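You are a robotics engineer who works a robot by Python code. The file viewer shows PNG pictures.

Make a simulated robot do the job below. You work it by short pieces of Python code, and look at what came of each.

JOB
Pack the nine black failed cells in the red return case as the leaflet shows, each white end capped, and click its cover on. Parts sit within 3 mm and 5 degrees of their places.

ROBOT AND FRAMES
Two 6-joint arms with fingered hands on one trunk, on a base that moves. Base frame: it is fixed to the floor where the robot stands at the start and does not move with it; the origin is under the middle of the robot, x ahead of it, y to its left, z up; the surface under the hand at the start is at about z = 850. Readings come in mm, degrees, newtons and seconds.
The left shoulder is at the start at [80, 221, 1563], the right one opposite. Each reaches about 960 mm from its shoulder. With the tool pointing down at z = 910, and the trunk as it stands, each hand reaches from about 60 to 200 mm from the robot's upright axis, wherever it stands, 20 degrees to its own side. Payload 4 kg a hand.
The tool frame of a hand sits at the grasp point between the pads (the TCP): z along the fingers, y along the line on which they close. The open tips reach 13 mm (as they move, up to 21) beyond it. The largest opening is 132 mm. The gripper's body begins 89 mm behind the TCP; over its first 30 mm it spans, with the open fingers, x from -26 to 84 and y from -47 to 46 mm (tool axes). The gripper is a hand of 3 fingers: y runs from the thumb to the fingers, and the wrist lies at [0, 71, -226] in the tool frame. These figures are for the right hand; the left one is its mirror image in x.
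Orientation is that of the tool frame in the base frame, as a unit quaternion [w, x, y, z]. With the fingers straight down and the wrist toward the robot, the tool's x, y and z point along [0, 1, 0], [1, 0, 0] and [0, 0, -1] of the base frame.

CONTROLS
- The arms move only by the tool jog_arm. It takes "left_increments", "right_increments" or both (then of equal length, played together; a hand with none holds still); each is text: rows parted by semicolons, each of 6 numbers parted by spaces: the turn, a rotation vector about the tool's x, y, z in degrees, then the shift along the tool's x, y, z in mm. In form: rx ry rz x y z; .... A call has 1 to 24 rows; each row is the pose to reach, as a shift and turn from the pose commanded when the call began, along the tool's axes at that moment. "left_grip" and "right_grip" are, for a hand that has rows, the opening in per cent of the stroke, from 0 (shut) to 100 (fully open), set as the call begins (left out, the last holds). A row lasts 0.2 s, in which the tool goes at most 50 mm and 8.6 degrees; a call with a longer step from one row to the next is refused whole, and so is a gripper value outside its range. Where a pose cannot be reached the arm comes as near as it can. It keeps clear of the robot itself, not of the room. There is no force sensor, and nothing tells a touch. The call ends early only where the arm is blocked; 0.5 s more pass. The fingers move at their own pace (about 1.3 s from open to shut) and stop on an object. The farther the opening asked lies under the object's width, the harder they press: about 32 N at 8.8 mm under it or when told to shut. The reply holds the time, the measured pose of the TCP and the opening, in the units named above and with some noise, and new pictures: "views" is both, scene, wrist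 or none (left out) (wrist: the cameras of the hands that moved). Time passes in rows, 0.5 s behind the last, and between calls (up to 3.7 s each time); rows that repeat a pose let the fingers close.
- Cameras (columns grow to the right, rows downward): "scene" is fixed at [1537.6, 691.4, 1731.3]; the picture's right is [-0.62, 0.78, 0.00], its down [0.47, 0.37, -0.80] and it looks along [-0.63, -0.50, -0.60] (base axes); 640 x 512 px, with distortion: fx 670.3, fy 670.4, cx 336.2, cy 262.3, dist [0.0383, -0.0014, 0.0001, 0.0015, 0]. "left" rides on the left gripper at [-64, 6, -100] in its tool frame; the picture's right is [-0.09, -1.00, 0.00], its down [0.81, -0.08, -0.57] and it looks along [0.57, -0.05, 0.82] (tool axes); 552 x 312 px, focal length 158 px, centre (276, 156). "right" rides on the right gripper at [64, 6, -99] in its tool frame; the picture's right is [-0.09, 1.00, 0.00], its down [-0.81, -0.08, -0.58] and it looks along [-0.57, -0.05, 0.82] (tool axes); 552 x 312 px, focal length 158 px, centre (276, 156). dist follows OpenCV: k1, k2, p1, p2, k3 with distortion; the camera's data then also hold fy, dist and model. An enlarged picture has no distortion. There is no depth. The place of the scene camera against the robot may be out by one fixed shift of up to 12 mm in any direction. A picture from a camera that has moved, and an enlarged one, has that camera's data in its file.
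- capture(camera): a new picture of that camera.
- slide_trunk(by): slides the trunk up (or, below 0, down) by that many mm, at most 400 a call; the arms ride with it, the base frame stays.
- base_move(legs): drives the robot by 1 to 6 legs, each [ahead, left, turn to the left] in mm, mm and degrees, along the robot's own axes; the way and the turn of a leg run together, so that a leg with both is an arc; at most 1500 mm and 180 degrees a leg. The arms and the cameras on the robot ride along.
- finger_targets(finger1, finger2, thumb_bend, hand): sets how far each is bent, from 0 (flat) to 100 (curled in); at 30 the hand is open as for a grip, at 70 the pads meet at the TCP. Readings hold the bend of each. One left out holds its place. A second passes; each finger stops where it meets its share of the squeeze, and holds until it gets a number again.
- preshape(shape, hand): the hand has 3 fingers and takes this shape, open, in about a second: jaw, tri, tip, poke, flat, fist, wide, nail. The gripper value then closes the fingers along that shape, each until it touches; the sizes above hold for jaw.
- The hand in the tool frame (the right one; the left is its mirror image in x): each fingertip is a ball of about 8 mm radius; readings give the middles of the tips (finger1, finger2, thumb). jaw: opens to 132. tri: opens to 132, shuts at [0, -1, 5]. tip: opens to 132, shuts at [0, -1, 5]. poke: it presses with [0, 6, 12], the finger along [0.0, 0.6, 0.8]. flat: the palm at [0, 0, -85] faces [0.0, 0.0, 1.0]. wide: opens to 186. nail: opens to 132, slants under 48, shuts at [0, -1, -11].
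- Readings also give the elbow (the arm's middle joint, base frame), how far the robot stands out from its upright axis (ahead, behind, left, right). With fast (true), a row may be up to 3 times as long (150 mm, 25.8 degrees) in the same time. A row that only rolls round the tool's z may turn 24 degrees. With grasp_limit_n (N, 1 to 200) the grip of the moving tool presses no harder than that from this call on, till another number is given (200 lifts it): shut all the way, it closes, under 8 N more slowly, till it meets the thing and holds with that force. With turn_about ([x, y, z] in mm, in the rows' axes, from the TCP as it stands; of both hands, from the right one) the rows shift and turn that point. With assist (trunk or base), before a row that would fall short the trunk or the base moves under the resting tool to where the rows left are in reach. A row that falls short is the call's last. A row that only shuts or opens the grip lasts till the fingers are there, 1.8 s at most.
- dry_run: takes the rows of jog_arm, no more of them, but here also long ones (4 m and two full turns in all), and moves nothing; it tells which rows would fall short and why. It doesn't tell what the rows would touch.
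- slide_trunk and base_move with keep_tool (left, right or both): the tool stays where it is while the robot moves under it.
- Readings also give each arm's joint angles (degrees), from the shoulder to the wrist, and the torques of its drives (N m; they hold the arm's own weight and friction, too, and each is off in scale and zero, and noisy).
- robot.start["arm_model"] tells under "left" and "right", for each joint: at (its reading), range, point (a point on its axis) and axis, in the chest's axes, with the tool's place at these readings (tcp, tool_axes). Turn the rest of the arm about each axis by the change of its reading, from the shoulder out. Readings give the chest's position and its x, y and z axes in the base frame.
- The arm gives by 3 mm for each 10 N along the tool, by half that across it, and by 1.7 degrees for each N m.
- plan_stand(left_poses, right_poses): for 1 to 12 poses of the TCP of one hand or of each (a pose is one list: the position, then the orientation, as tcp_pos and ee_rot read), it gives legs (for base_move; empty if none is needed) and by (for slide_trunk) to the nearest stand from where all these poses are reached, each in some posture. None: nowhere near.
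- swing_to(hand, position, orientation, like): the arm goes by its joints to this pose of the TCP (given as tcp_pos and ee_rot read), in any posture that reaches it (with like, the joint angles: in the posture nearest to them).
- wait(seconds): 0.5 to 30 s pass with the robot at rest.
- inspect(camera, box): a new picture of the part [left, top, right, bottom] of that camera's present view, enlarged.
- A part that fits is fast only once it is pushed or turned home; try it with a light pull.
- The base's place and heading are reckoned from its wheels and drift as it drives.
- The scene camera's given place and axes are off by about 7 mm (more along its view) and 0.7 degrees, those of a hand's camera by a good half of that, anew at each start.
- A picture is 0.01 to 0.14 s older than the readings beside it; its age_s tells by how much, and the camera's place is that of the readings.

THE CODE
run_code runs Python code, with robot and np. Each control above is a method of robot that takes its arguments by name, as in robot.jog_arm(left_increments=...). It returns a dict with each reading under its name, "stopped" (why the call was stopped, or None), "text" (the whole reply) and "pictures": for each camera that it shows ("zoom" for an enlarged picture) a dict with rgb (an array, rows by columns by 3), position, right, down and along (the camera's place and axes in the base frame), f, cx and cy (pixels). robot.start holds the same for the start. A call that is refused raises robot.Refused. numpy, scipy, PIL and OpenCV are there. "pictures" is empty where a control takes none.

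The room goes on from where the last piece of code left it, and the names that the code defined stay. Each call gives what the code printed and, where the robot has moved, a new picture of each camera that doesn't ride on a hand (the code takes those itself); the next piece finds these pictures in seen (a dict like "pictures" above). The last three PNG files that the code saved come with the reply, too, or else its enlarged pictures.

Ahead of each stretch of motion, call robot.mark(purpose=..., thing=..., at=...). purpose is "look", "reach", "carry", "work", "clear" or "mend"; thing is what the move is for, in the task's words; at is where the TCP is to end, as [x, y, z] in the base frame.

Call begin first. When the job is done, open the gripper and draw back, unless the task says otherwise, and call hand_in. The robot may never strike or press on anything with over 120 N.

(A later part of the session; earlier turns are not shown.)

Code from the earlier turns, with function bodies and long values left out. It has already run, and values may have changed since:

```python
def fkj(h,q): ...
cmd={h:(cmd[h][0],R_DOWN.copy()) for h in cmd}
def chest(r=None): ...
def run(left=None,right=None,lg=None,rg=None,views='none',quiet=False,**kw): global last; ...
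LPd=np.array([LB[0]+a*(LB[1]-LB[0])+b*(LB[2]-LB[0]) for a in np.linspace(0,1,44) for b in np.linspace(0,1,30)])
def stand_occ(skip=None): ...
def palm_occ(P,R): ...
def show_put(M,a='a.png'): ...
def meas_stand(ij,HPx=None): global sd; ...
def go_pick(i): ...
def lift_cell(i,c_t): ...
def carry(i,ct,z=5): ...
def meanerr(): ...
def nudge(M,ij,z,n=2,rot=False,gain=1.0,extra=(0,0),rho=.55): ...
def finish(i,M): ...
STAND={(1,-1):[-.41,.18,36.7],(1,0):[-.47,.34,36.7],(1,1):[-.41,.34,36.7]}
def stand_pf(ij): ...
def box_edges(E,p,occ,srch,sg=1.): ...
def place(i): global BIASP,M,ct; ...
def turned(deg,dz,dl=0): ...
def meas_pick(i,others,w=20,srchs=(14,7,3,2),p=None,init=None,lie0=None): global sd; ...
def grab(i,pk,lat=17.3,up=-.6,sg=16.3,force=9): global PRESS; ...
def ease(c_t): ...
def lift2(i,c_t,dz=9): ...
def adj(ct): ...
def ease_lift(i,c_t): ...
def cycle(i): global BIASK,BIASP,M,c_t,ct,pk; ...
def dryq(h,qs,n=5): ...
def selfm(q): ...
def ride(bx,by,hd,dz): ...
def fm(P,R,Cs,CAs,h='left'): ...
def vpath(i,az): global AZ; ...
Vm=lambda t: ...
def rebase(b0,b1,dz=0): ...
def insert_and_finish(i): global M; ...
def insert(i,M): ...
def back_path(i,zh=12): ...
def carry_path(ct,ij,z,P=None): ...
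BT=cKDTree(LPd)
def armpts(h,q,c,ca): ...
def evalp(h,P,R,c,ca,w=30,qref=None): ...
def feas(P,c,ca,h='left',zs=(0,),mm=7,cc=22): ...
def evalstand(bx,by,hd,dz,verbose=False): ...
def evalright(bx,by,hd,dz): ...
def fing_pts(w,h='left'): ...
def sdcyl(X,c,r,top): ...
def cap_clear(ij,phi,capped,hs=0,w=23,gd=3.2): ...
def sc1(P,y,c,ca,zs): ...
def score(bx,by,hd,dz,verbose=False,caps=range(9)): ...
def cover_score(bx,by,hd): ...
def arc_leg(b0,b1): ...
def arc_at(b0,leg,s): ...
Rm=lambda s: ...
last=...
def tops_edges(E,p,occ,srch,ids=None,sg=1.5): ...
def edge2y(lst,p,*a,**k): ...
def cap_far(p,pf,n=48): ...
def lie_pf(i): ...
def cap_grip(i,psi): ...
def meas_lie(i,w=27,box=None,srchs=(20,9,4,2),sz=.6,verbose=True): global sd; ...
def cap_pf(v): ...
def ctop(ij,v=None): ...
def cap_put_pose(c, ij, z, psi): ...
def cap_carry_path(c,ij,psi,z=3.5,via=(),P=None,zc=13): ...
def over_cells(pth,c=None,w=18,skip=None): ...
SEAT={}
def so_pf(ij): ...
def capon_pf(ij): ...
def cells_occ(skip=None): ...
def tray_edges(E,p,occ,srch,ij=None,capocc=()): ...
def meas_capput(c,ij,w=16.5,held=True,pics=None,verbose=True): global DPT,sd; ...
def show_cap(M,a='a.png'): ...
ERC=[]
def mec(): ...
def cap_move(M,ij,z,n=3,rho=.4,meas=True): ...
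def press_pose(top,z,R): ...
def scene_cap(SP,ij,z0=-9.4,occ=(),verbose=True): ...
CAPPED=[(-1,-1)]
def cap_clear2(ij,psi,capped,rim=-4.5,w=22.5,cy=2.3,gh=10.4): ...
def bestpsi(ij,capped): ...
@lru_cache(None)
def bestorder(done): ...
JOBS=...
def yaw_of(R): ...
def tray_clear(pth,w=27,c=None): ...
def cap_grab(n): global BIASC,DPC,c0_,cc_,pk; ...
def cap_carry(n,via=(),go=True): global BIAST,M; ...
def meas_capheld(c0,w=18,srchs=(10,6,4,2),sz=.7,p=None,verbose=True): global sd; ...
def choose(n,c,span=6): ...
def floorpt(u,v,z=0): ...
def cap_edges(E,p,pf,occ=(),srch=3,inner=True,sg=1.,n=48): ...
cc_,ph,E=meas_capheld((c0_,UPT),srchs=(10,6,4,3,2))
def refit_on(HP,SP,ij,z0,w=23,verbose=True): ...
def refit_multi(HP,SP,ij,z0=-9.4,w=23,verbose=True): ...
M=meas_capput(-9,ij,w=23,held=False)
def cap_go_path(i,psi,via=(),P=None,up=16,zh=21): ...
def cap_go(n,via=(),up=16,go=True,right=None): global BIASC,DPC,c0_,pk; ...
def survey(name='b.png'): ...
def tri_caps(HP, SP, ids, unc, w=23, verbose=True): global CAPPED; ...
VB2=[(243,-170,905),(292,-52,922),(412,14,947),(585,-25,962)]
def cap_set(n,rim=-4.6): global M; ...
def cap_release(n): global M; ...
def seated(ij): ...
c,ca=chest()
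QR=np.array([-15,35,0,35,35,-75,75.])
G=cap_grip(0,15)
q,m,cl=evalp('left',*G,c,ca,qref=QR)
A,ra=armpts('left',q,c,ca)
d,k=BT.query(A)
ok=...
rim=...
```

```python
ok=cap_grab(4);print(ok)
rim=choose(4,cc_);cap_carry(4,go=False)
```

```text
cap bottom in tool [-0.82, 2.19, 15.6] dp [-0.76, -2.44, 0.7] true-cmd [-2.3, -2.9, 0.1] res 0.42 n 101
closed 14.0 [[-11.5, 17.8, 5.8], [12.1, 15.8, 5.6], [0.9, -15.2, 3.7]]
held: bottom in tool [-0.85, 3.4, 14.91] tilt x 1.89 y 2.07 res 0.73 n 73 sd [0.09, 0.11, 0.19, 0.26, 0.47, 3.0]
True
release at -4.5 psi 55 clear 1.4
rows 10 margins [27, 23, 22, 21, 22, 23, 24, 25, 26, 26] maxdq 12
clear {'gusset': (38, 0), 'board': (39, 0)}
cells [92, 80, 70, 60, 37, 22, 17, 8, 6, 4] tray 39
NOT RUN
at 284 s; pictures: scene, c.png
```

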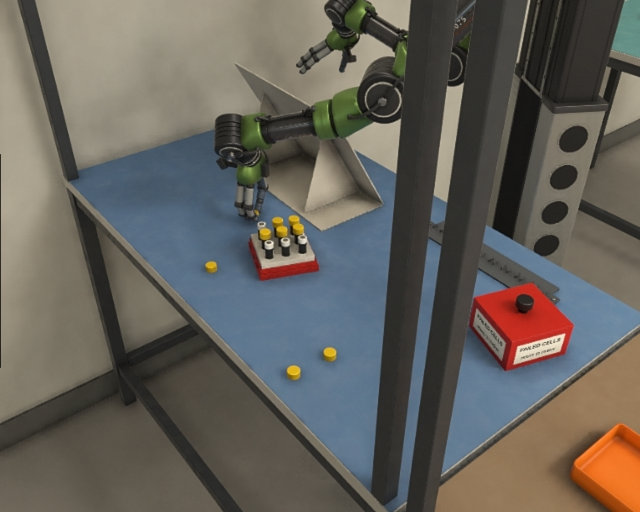

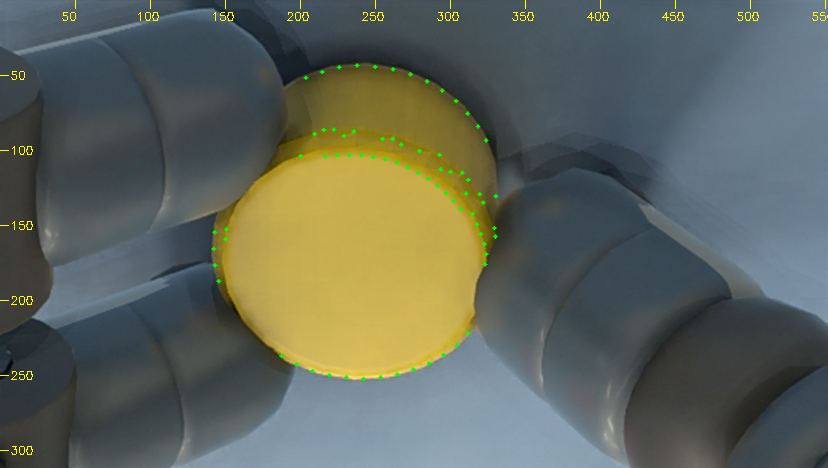

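```python
if cap_carry(4): ok=cap_set(4,rim)
```

```text
rows 10 margins [27, 23, 22, 21, 22, 23, 24, 25, 26, 26] maxdq 12
clear {'gusset': (38, 0), 'board': (39, 0)}
cells [92, 80, 70, 60, 37, 22, 17, 8, 6, 4] tray 39
every row is in reach
None 14.1
rim vs cell top [-0.54, 0.57, 4.15] tilt [0.6, -0.4] | in tool [-1.12, 3.31, 14.6] | cell off [0.16, 0.15] res 0.27 n 473 sd [0.15, 0.11, 0.13] true-cmd [-0.5, -2.1, 1.0] box [680.0, -122.7, -34.5]
   asked [0.19, -0.07, -8.46] None w 14.1
rim vs cell top [0.14, 1.03, -5.1] tilt [0.1, -0.3] | in tool [-1.39, 3.33, 14.27] | cell off [-0.0, 0.0] res 0.26 n 452 sd [0.17, 0.13, 0.22] true-cmd [-0.4, -1.6, -0.1] box [680.0, -122.7, -34.5]
rim vs cell top [0.52, -0.55, -8.92] tilt [-0.1, 0.6] | in tool [-2.88, 2.27, 18.19] | cell off [-0.0, -0.0] res 0.32 n 484 sd [0.14, 0.11, 0.22] true-cmd [-0.5, -1.5, 0.1] box [680.1, -122.6, -34.5]
SEATED (1, -1)
at 289 s; pictures: scene, b.png, a.png
```

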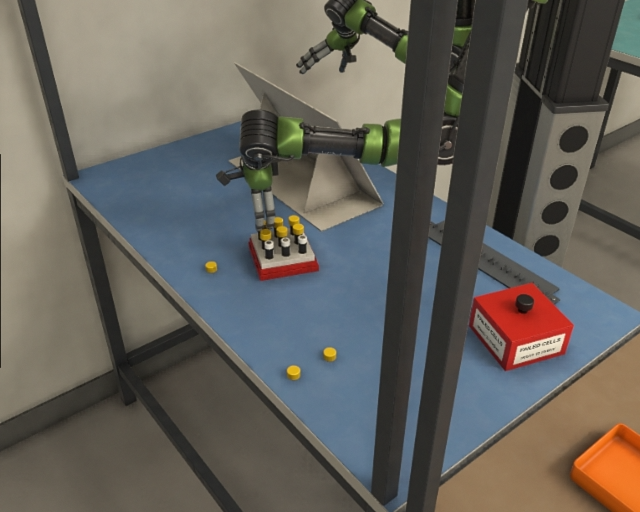

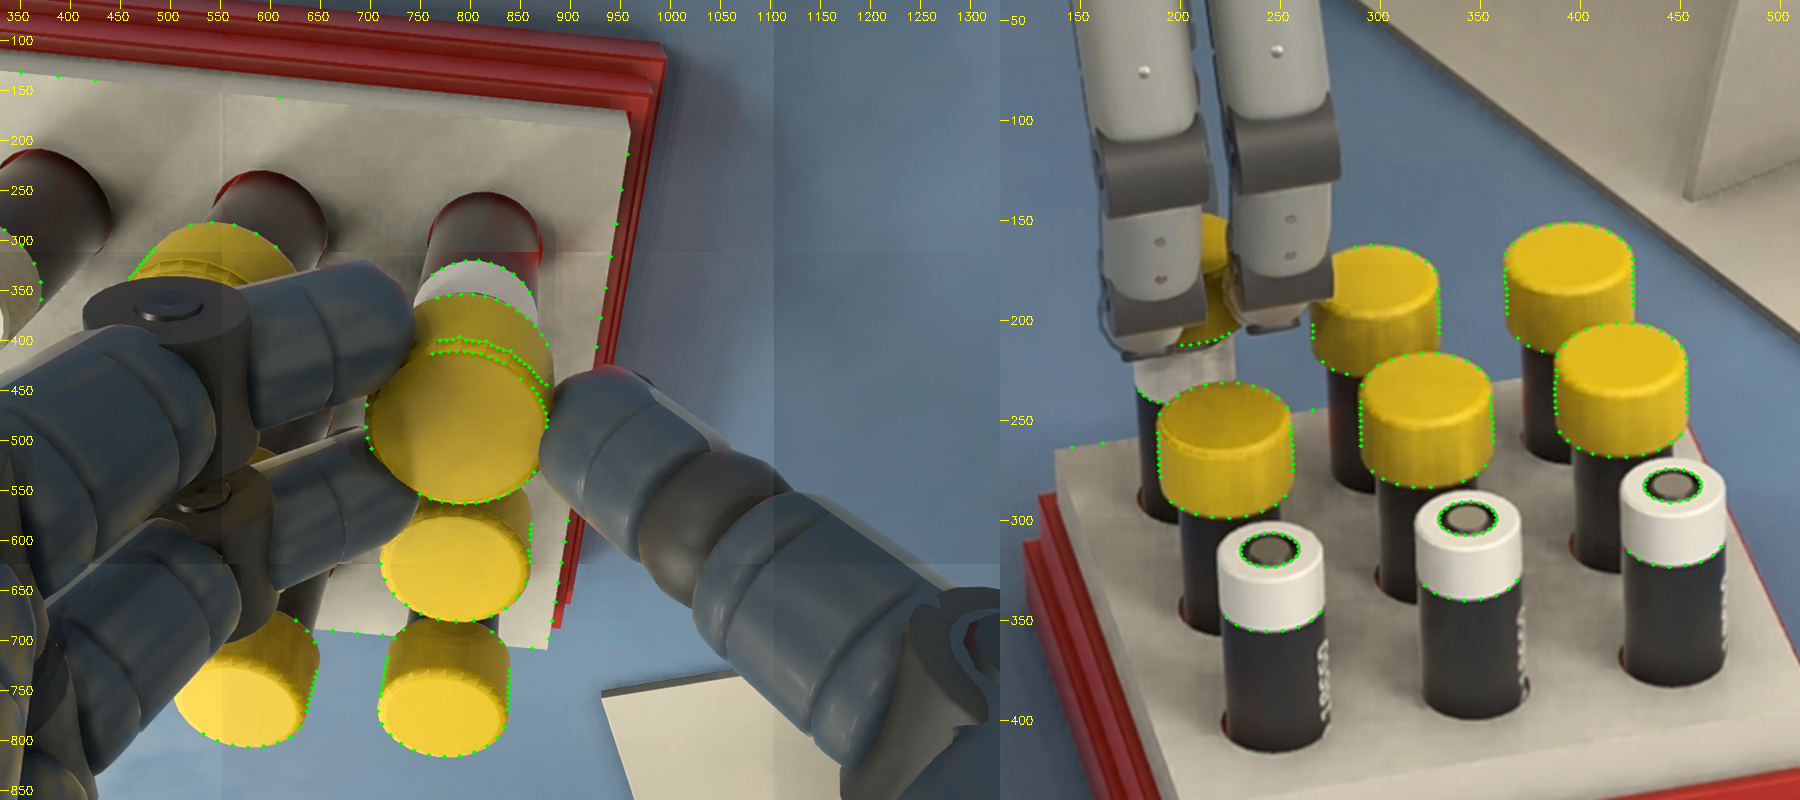

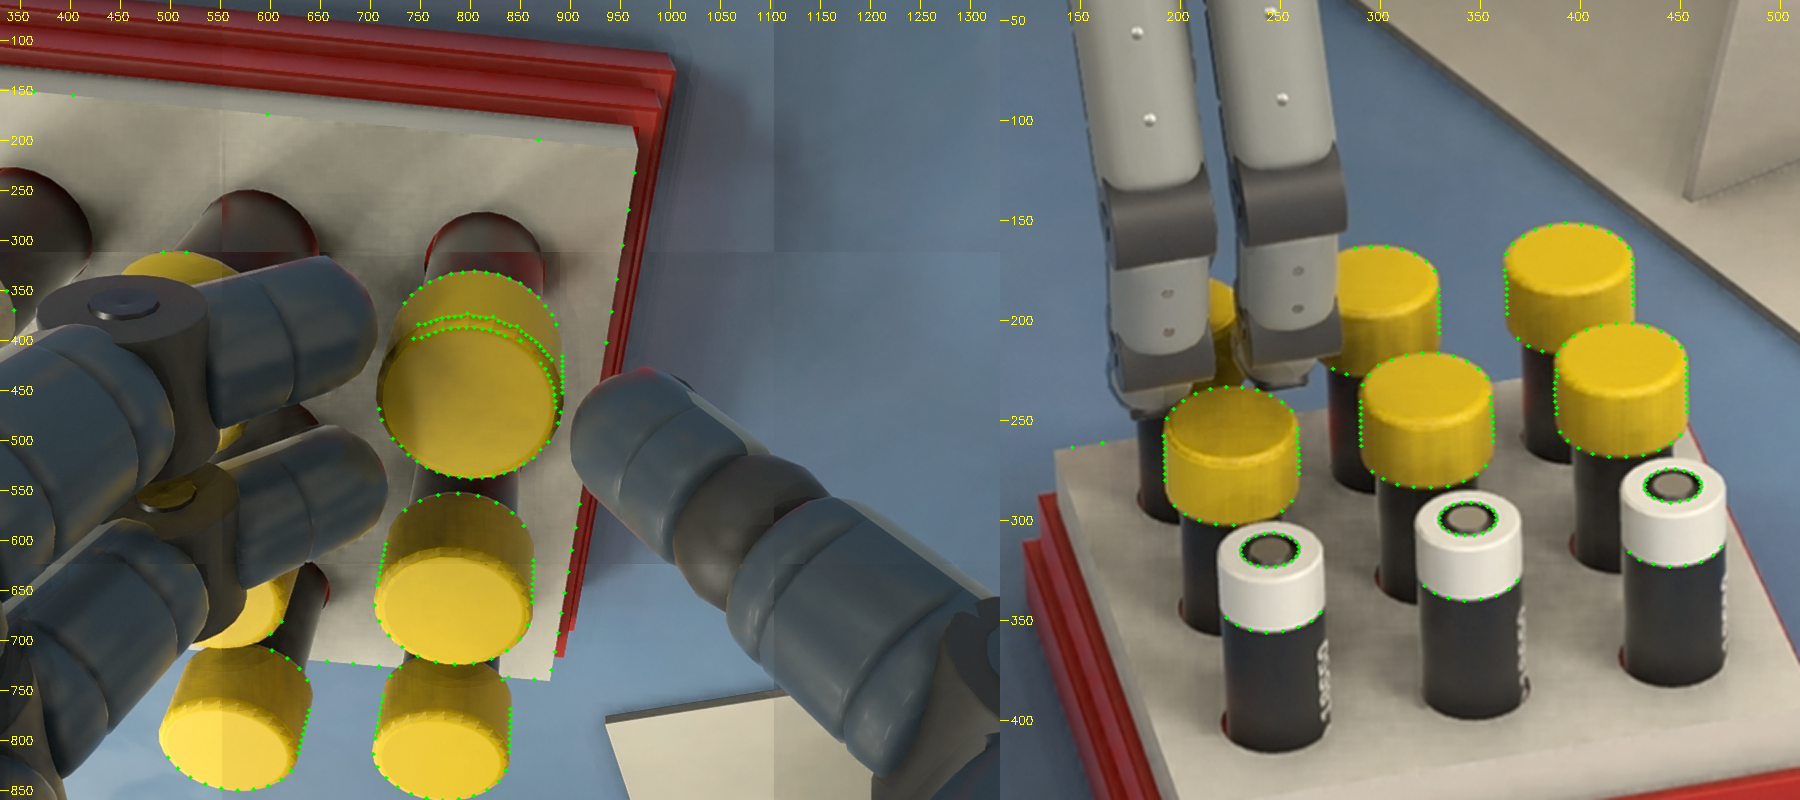

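```python
BIASC=np.array([-.3,-3.4,.3])
ok=cap_go(5)
SPs=survey('a.png')
if ok: ok=cap_grab(5)
if ok: rim=choose(5,cc_);cap_carry(5,go=False)
```

```text
rows 8 margins [26, 25, 27, 32, 39, 48, 44, 40] maxdq 8
clear {}
cells [14, 19, 41, 61, 67, 72] tray 54
every row is in reach
None 26.5
cap bottom in tool [-2.73, 1.72, 35.07] dp [0.6, -1.25, -1.0] true-cmd [-2.9, -2.5, -1.1] res 0.49 n 105
(-1, -1) rim vs cell top [-0.05, -0.07, -10.78] n 46
(-1, 0) rim vs cell top [0.01, -0.03, -9.53] n 60
(0, 0) rim vs cell top [-0.14, 0.1, -9.43] n 57
(0, -1) rim vs cell top [0.03, -0.26, -9.45] n 46
(1, 0) rim vs cell top [0.54, -0.76, -9.11] n 58
(1, -1) rim vs cell top [-0.17, 0.01, -9.42] n 45
cap bottom in tool [0.03, 2.13, 14.82] dp [-0.27, -1.74, -0.1] true-cmd [-1.8, -2.6, -1.1] res 0.47 n 109
closed 15.3 [[-11.9, 16.3, 5.1], [12.1, 15.6, 4.5], [0.2, -14.7, 3.8]]
held: bottom in tool [0.57, 2.91, 13.64] tilt x -1.22 y 3.58 res 0.61 n 73 sd [0.15, 0.08, 0.23, 0.41, 0.28, 3.01]
at 294 s; pictures: scene, a.png, c.png
```

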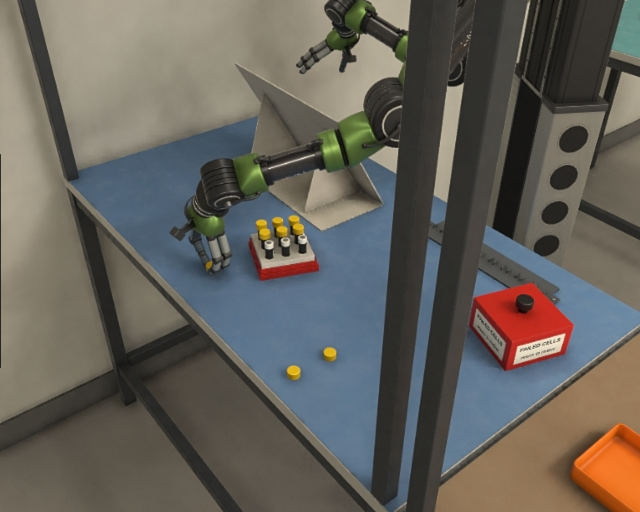

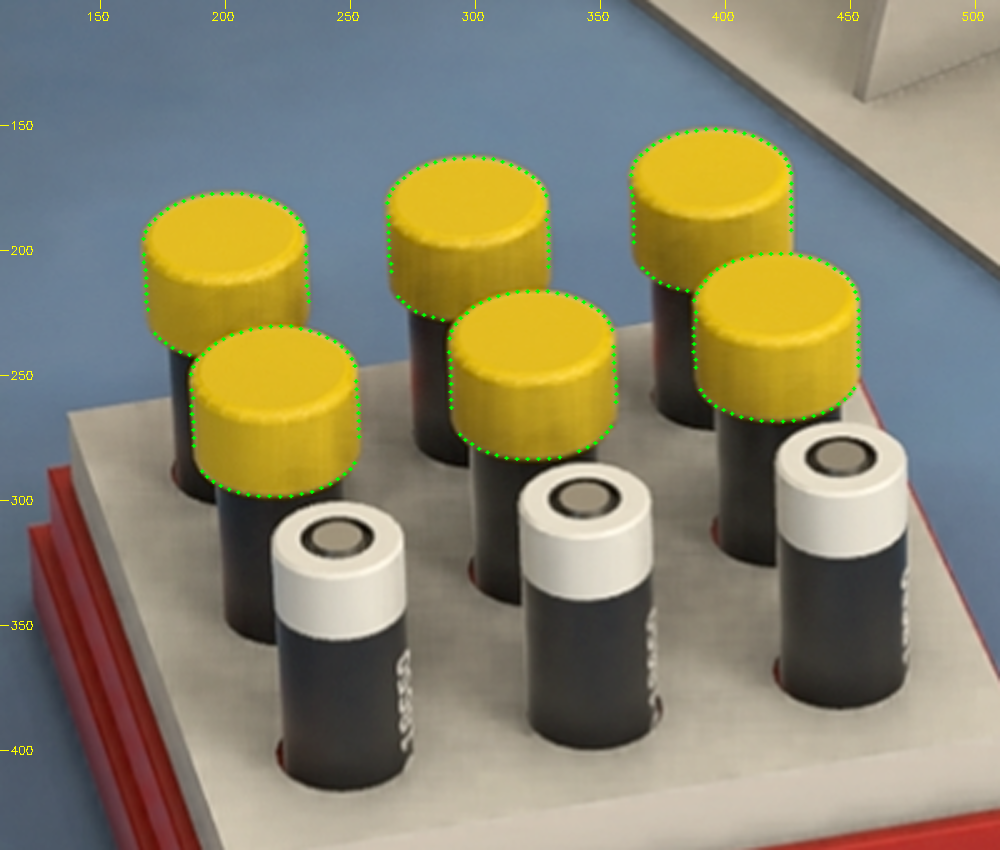

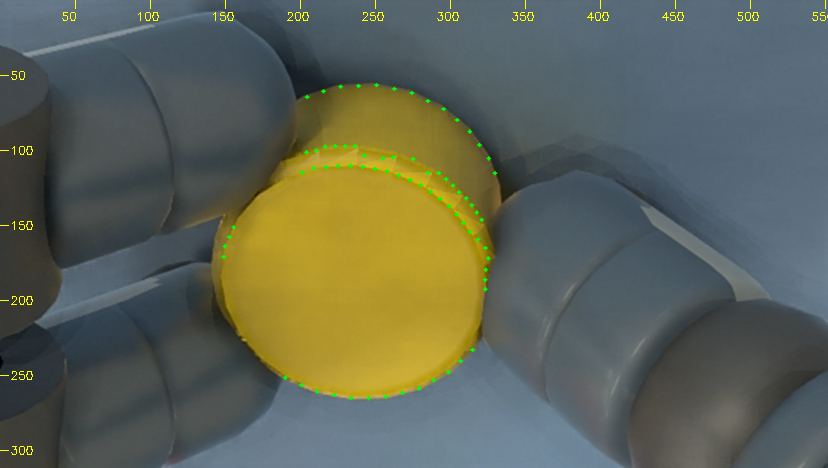

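```python
STAND[(1,0)]=(np.array(STAND[(1,0)])+[.35,-.9,0]).tolist()
rim=choose(5,cc_)
if cap_carry(5): ok=cap_set(5,rim)
```

```text
release at -5 psi 90 clear 1.4
rows 9 margins [38, 50, 45, 41, 40, 39, 40, 41, 41] maxdq 12
clear {}
cells [74, 67, 63, 38, 22, 17, 8, 6, 4] tray 39
every row is in reach
None 15.3
rim vs cell top [-0.07, 1.27, 2.56] tilt [1.3, 1.3] | in tool [0.51, 2.85, 13.44] | cell off [-0.06, -0.09] res 0.39 n 422 sd [0.13, 0.13, 0.15] true-cmd [-0.2, -1.2, -0.5] box [680.1, -122.5, -34.4]
   asked [-0.03, -0.49, -8.2] None w 16.0
rim vs cell top [-0.23, -0.62, -4.8] tilt [-0.6, 0.1] | in tool [0.14, 2.83, 13.12] | cell off [-0.04, 0.01] res 0.33 n 410 sd [0.12, 0.12, 0.15] true-cmd [-0.7, -2.5, -0.0] box [680.1, -122.5, -34.4]
rim vs cell top [0.45, -0.25, -9.41] tilt [-0.6, 0.3] | in tool [-0.67, 2.81, 17.97] | cell off [0.0, 0.0] res 0.36 n 445 sd [0.11, 0.1, 0.13] true-cmd [-0.9, -2.3, 0.2] box [680.1, -122.5, -34.4]
SEATED (1, 1)
at 299 s; pictures: scene, b.png, a.png
```

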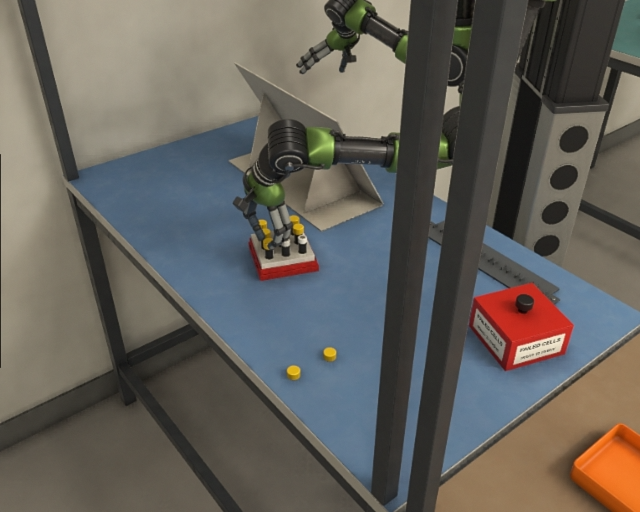

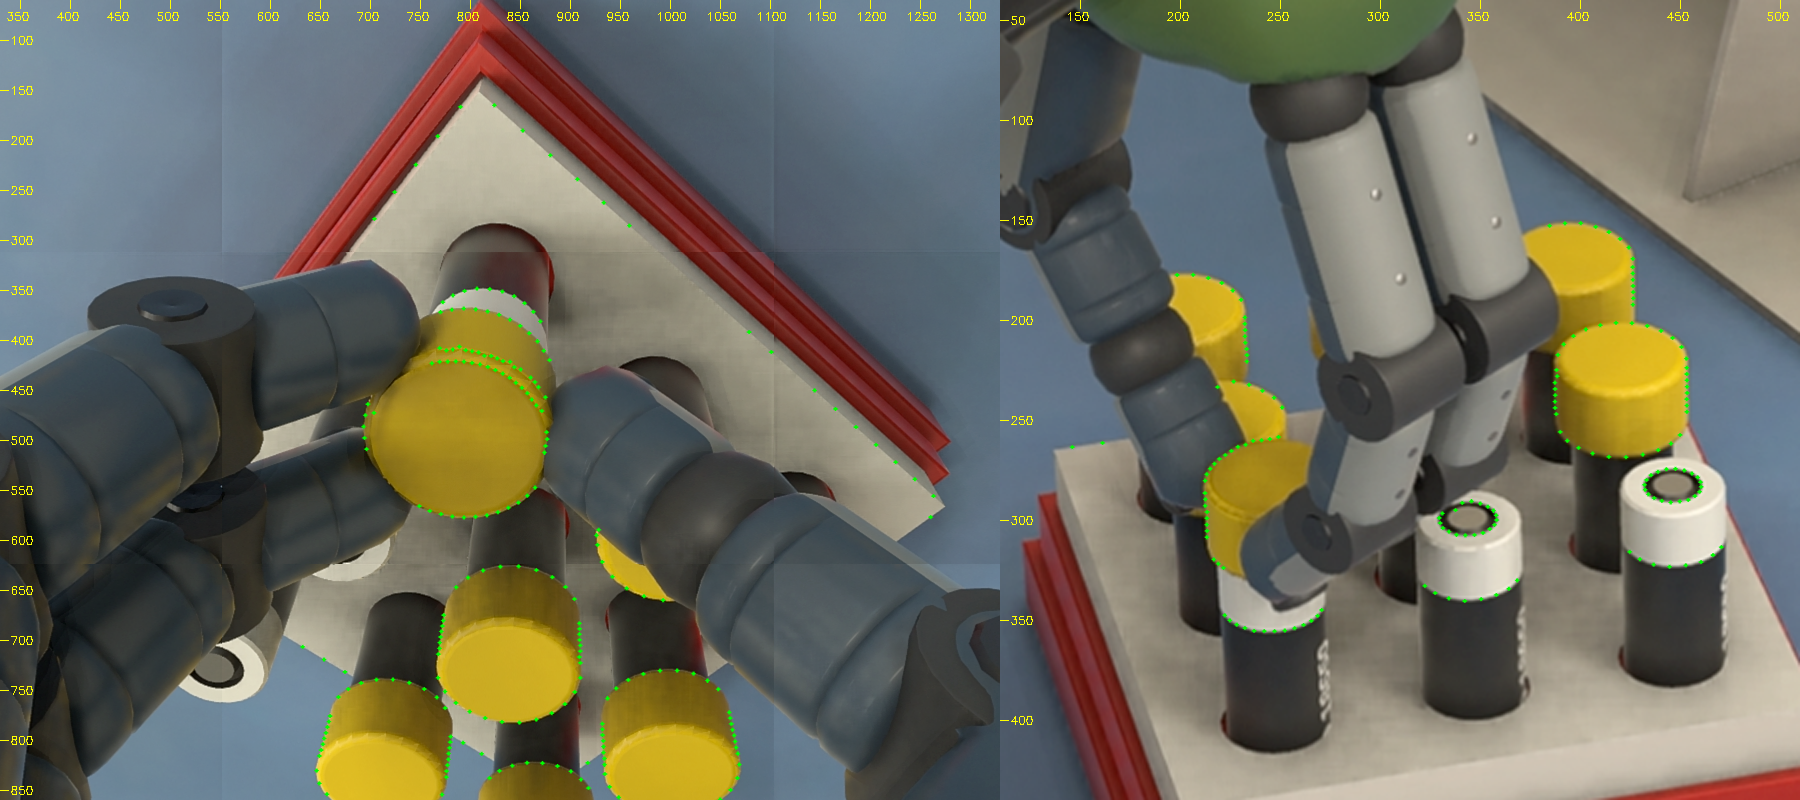

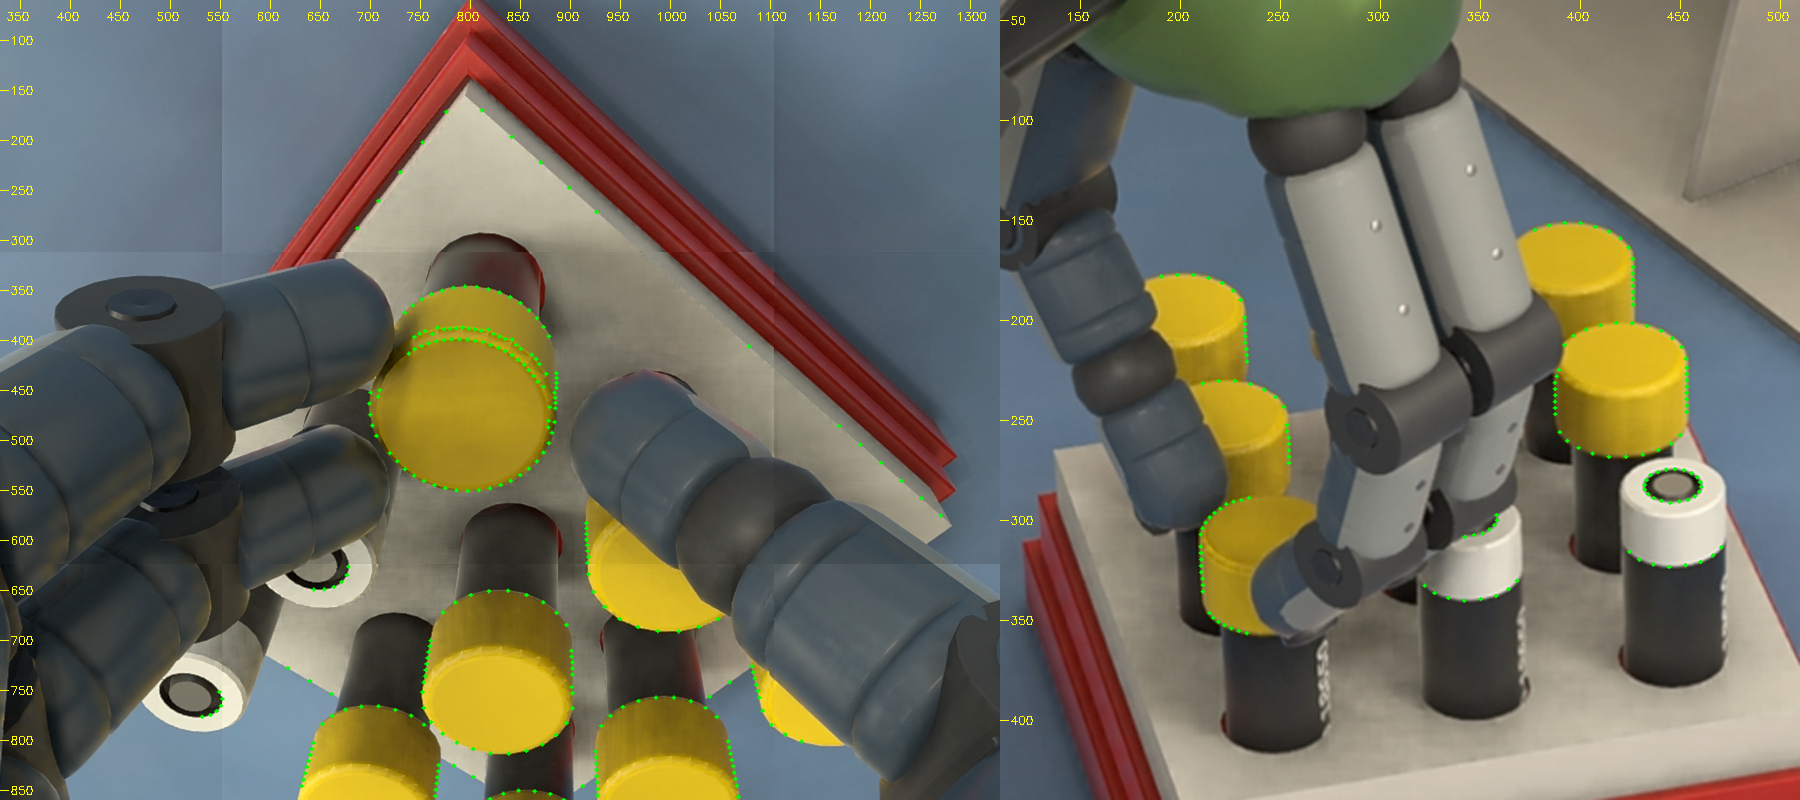

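```python
BIASC=np.array([-.3,-2.6,.0]);GH=11.0
def held_ok(): return last['left_grip_width']>12 and cc_[0][2]<17.2 and np.hypot(*cc_[1][:2,2])<.09
ok=cap_go(6)
if ok:
    cap_grab(6)
    if held_ok():
        rim=choose(6,cc_)
        if cap_carry(6): ok=cap_set(6,rim)
```

```text
rows 11 margins [41, 40, 38, 35, 31, 28, 26, 26, 25, 25, 27] maxdq 6
clear {'cap8': (56, 10)}
cells [13, 18, 43, 76, 99, 99, 99, 99, 99] tray 54
every row is in reach
None 27.8
cap bottom in tool [1.96, 2.79, 36.78] dp [0.32, -1.51, -0.54] true-cmd [1.6, -3.1, 0.0] res 0.41 n 110
cap bottom in tool [-0.23, 1.74, 15.89] dp [0.3, -2.7, -0.02] true-cmd [0.6, -2.3, 0.2] res 0.46 n 113
closed 17.2 [[-11.7, 14.9, 4.6], [12.4, 14.1, 5.2], [0.4, -16.7, 3.8]]
held: bottom in tool [-0.12, 1.97, 15.58] tilt x -0.27 y 0.11 res 0.49 n 79 sd [0.12, 0.08, 0.18, 0.43, 0.24, 3.0]
release at -5 psi 90 clear 2.2
rows 12 margins [27, 26, 26, 27, 28, 30, 34, 36, 39, 40, 41, 41] maxdq 6
clear {'cap8': (53, 0)}
cells [99, 99, 99, 99, 99, 71, 42, 22, 17, 9, 6, 4] tray 40
every row is in reach
None 17.7
rim vs cell top [-0.61, -0.94, 2.59] tilt [1.2, 0.6] | in tool [-0.1, 1.9, 15.37] | cell off [0.01, -0.14] res 0.35 n 474 sd [0.13, 0.11, 0.15] true-cmd [-0.8, -3.5, -0.8] box [680.1, -122.6, -34.4]
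   asked [0.29, 0.28, -8.23] None w 17.7
rim vs cell top [-0.07, -0.75, -4.12] tilt [1.1, 0.3] | in tool [-0.17, 1.96, 15.35] | cell off [-0.54, -0.54] res 0.33 n 439 sd [0.13, 0.12, 0.16] true-cmd [-1.2, -4.1, 0.7] box [680.1, -122.7, -34.4]
rim vs cell top [-0.04, -0.37, -9.62] tilt [-0.6, 0.1] | in tool [-0.77, 2.8, 20.91] | cell off [0.0, -0.0] res 0.37 n 473 sd [0.1, 0.09, 0.12] true-cmd [-1.2, -4.0, 0.7] box [680.0, -122.7, -34.4]
SEATED (0, 1)
at 310 s; pictures: scene, c.png, b.png, a.png
```

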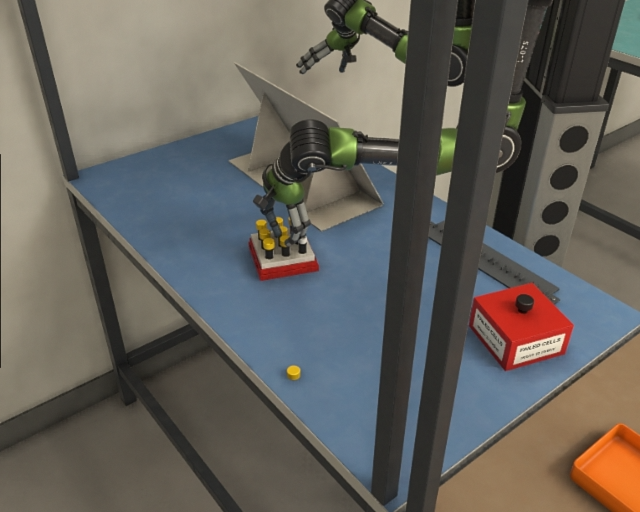

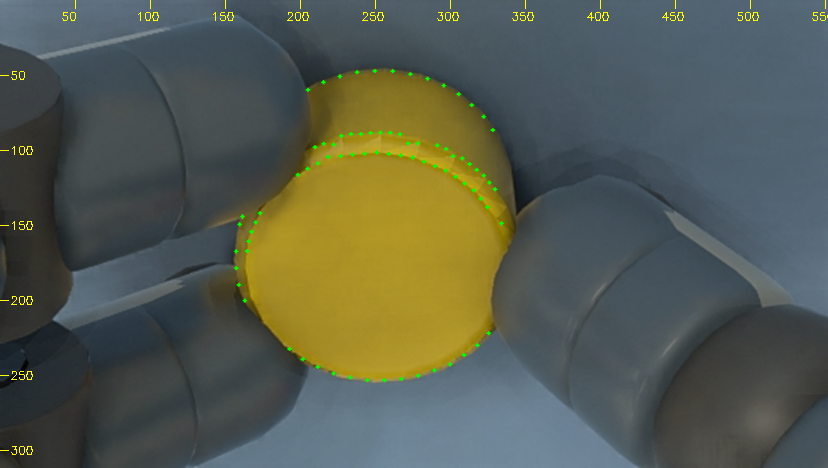

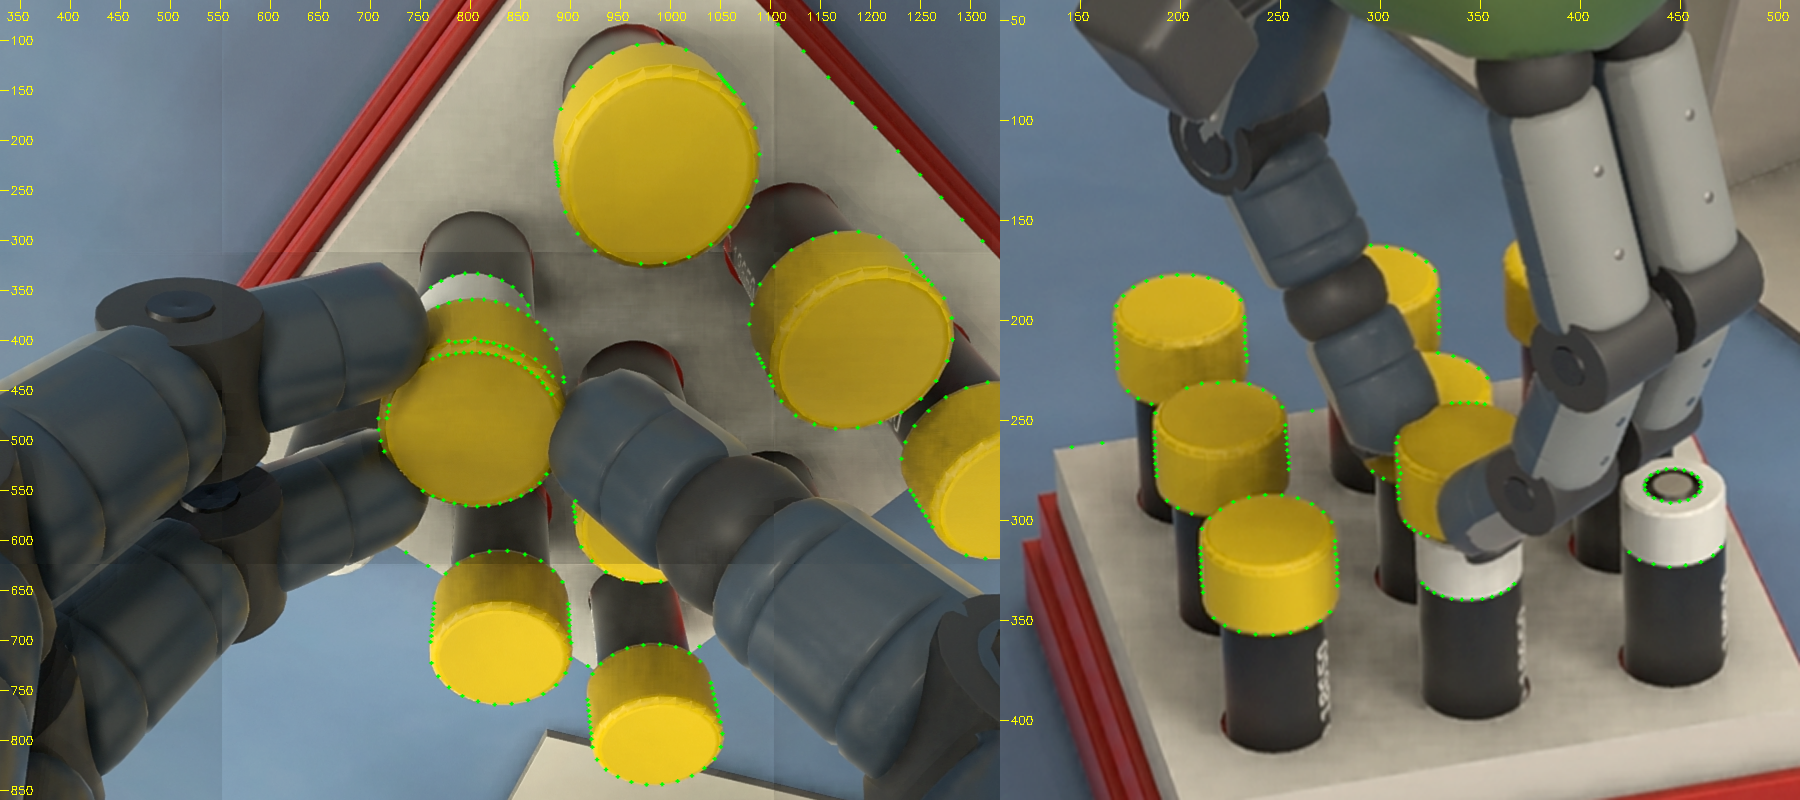

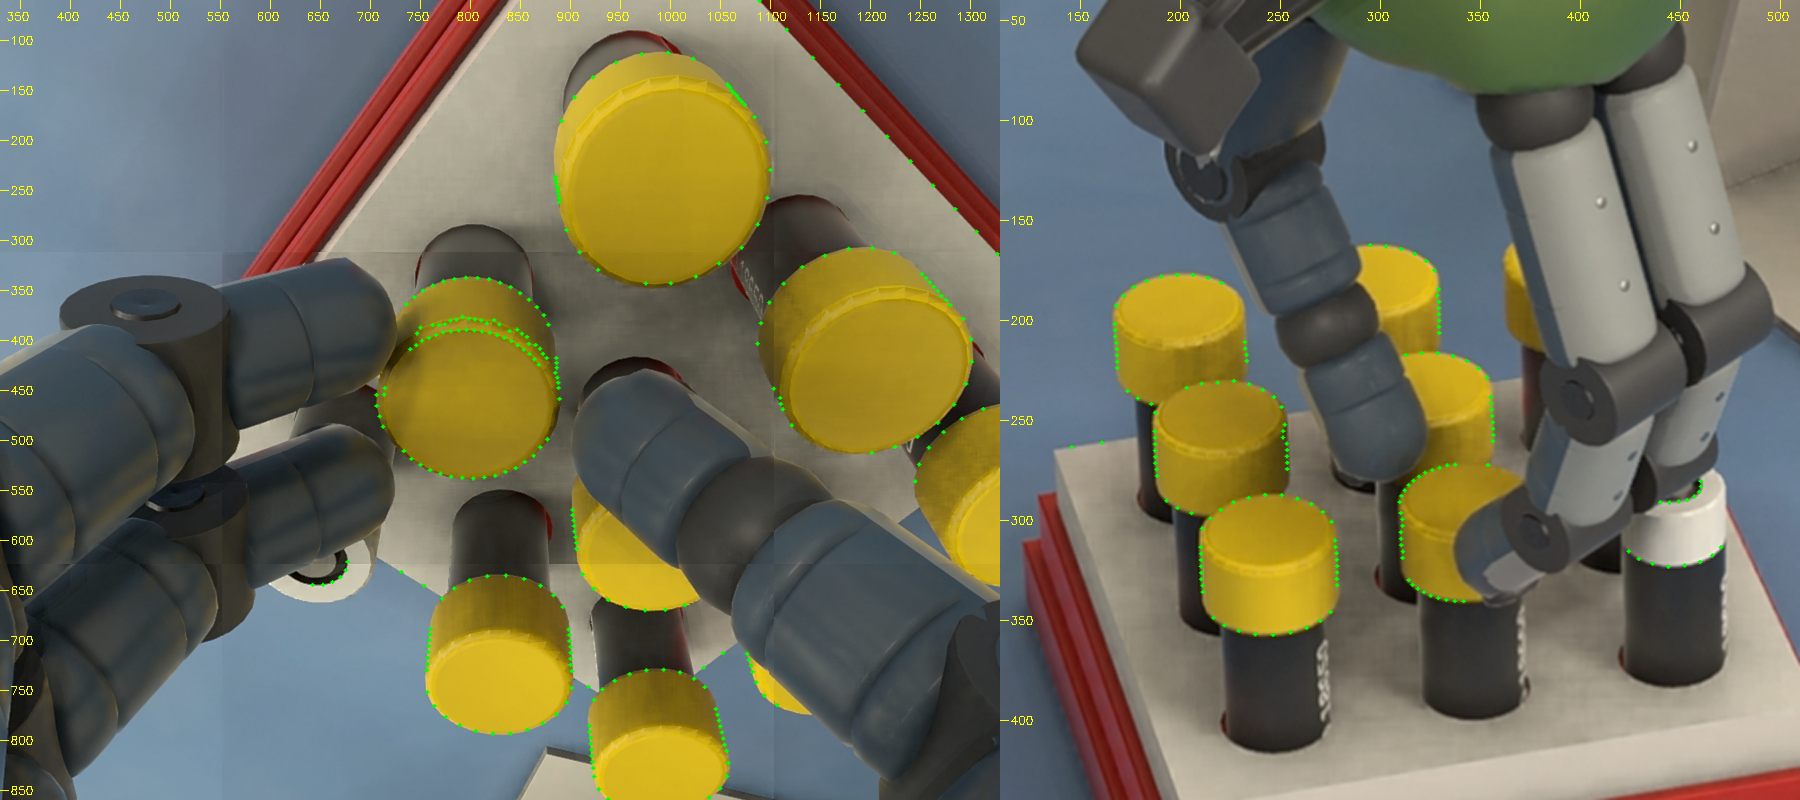

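```python
BIASC=np.array([1.0,-2.6,-.2])
ok=cap_go(7)
if ok:
    cap_grab(7)
    if held_ok():
        rim=choose(7,cc_)
        if cap_carry(7): ok=cap_set(7,-6.5)
```

```text
rows 12 margins [41, 40, 38, 35, 33, 32, 31, 32, 33, 35, 36, 38] maxdq 7
clear {}
cells [15, 20, 43, 76, 99, 99, 99, 99, 99, 99] tray 54
every row is in reach
None 27.1
cap bottom in tool [0.59, 2.5, 35.86] dp [0.78, -1.79, -0.77] true-cmd [1.7, -2.6, -1.1] res 0.42 n 109
cap bottom in tool [0.58, 3.48, 15.96] dp [0.78, -1.94, 0.86] true-cmd [2.2, -3.6, -0.5] res 0.49 n 116
closed 16.7 [[-11.6, 14.9, 5.5], [12.4, 15.3, 4.5], [-0.5, -17.9, 4.0]]
held: bottom in tool [-0.21, 2.35, 15.19] tilt x 1.02 y 0.27 res 0.50 n 75 sd [0.12, 0.09, 0.19, 0.43, 0.24, 3.0]
release at -5 psi 100 clear 5.9
rows 13 margins [39, 36, 35, 34, 34, 34, 36, 39, 35, 32, 32, 32, 32] maxdq 9
clear {}
cells [99, 99, 99, 99, 99, 99, 68, 37, 22, 17, 9, 6, 4] tray 40
every row is in reach
None 16.0
rim vs cell top [0.25, -1.27, 4.66] tilt [-0.0, 1.0] | in tool [-0.13, 2.15, 15.47] | cell off [0.01, 0.0] res 0.41 n 557 sd [0.13, 0.11, 0.14] true-cmd [-0.2, -3.9, 1.6] box [680.0, -122.7, -34.4]
   asked [-0.11, 0.68, -10.33] None w 15.9
rim vs cell top [1.38, 0.89, -7.68] tilt [0.2, 0.9] | in tool [-0.09, 2.19, 15.54] | cell off [0.0, 0.0] res 0.35 n 511 sd [0.13, 0.11, 0.14] true-cmd [1.0, -2.4, -0.3] box [680.0, -122.7, -34.4]
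rim vs cell top [0.28, 0.11, -9.67] tilt [-0.5, 0.0] | in tool [1.02, 1.68, 18.06] | cell off [0.0, 0.0] res 0.36 n 562 sd [0.11, 0.08, 0.11] true-cmd [1.0, -2.5, 0.2] box [680.0, -122.7, -34.4]
SEATED (-1, 1)
at 322 s; pictures: scene, c.png, b.png, a.png
```

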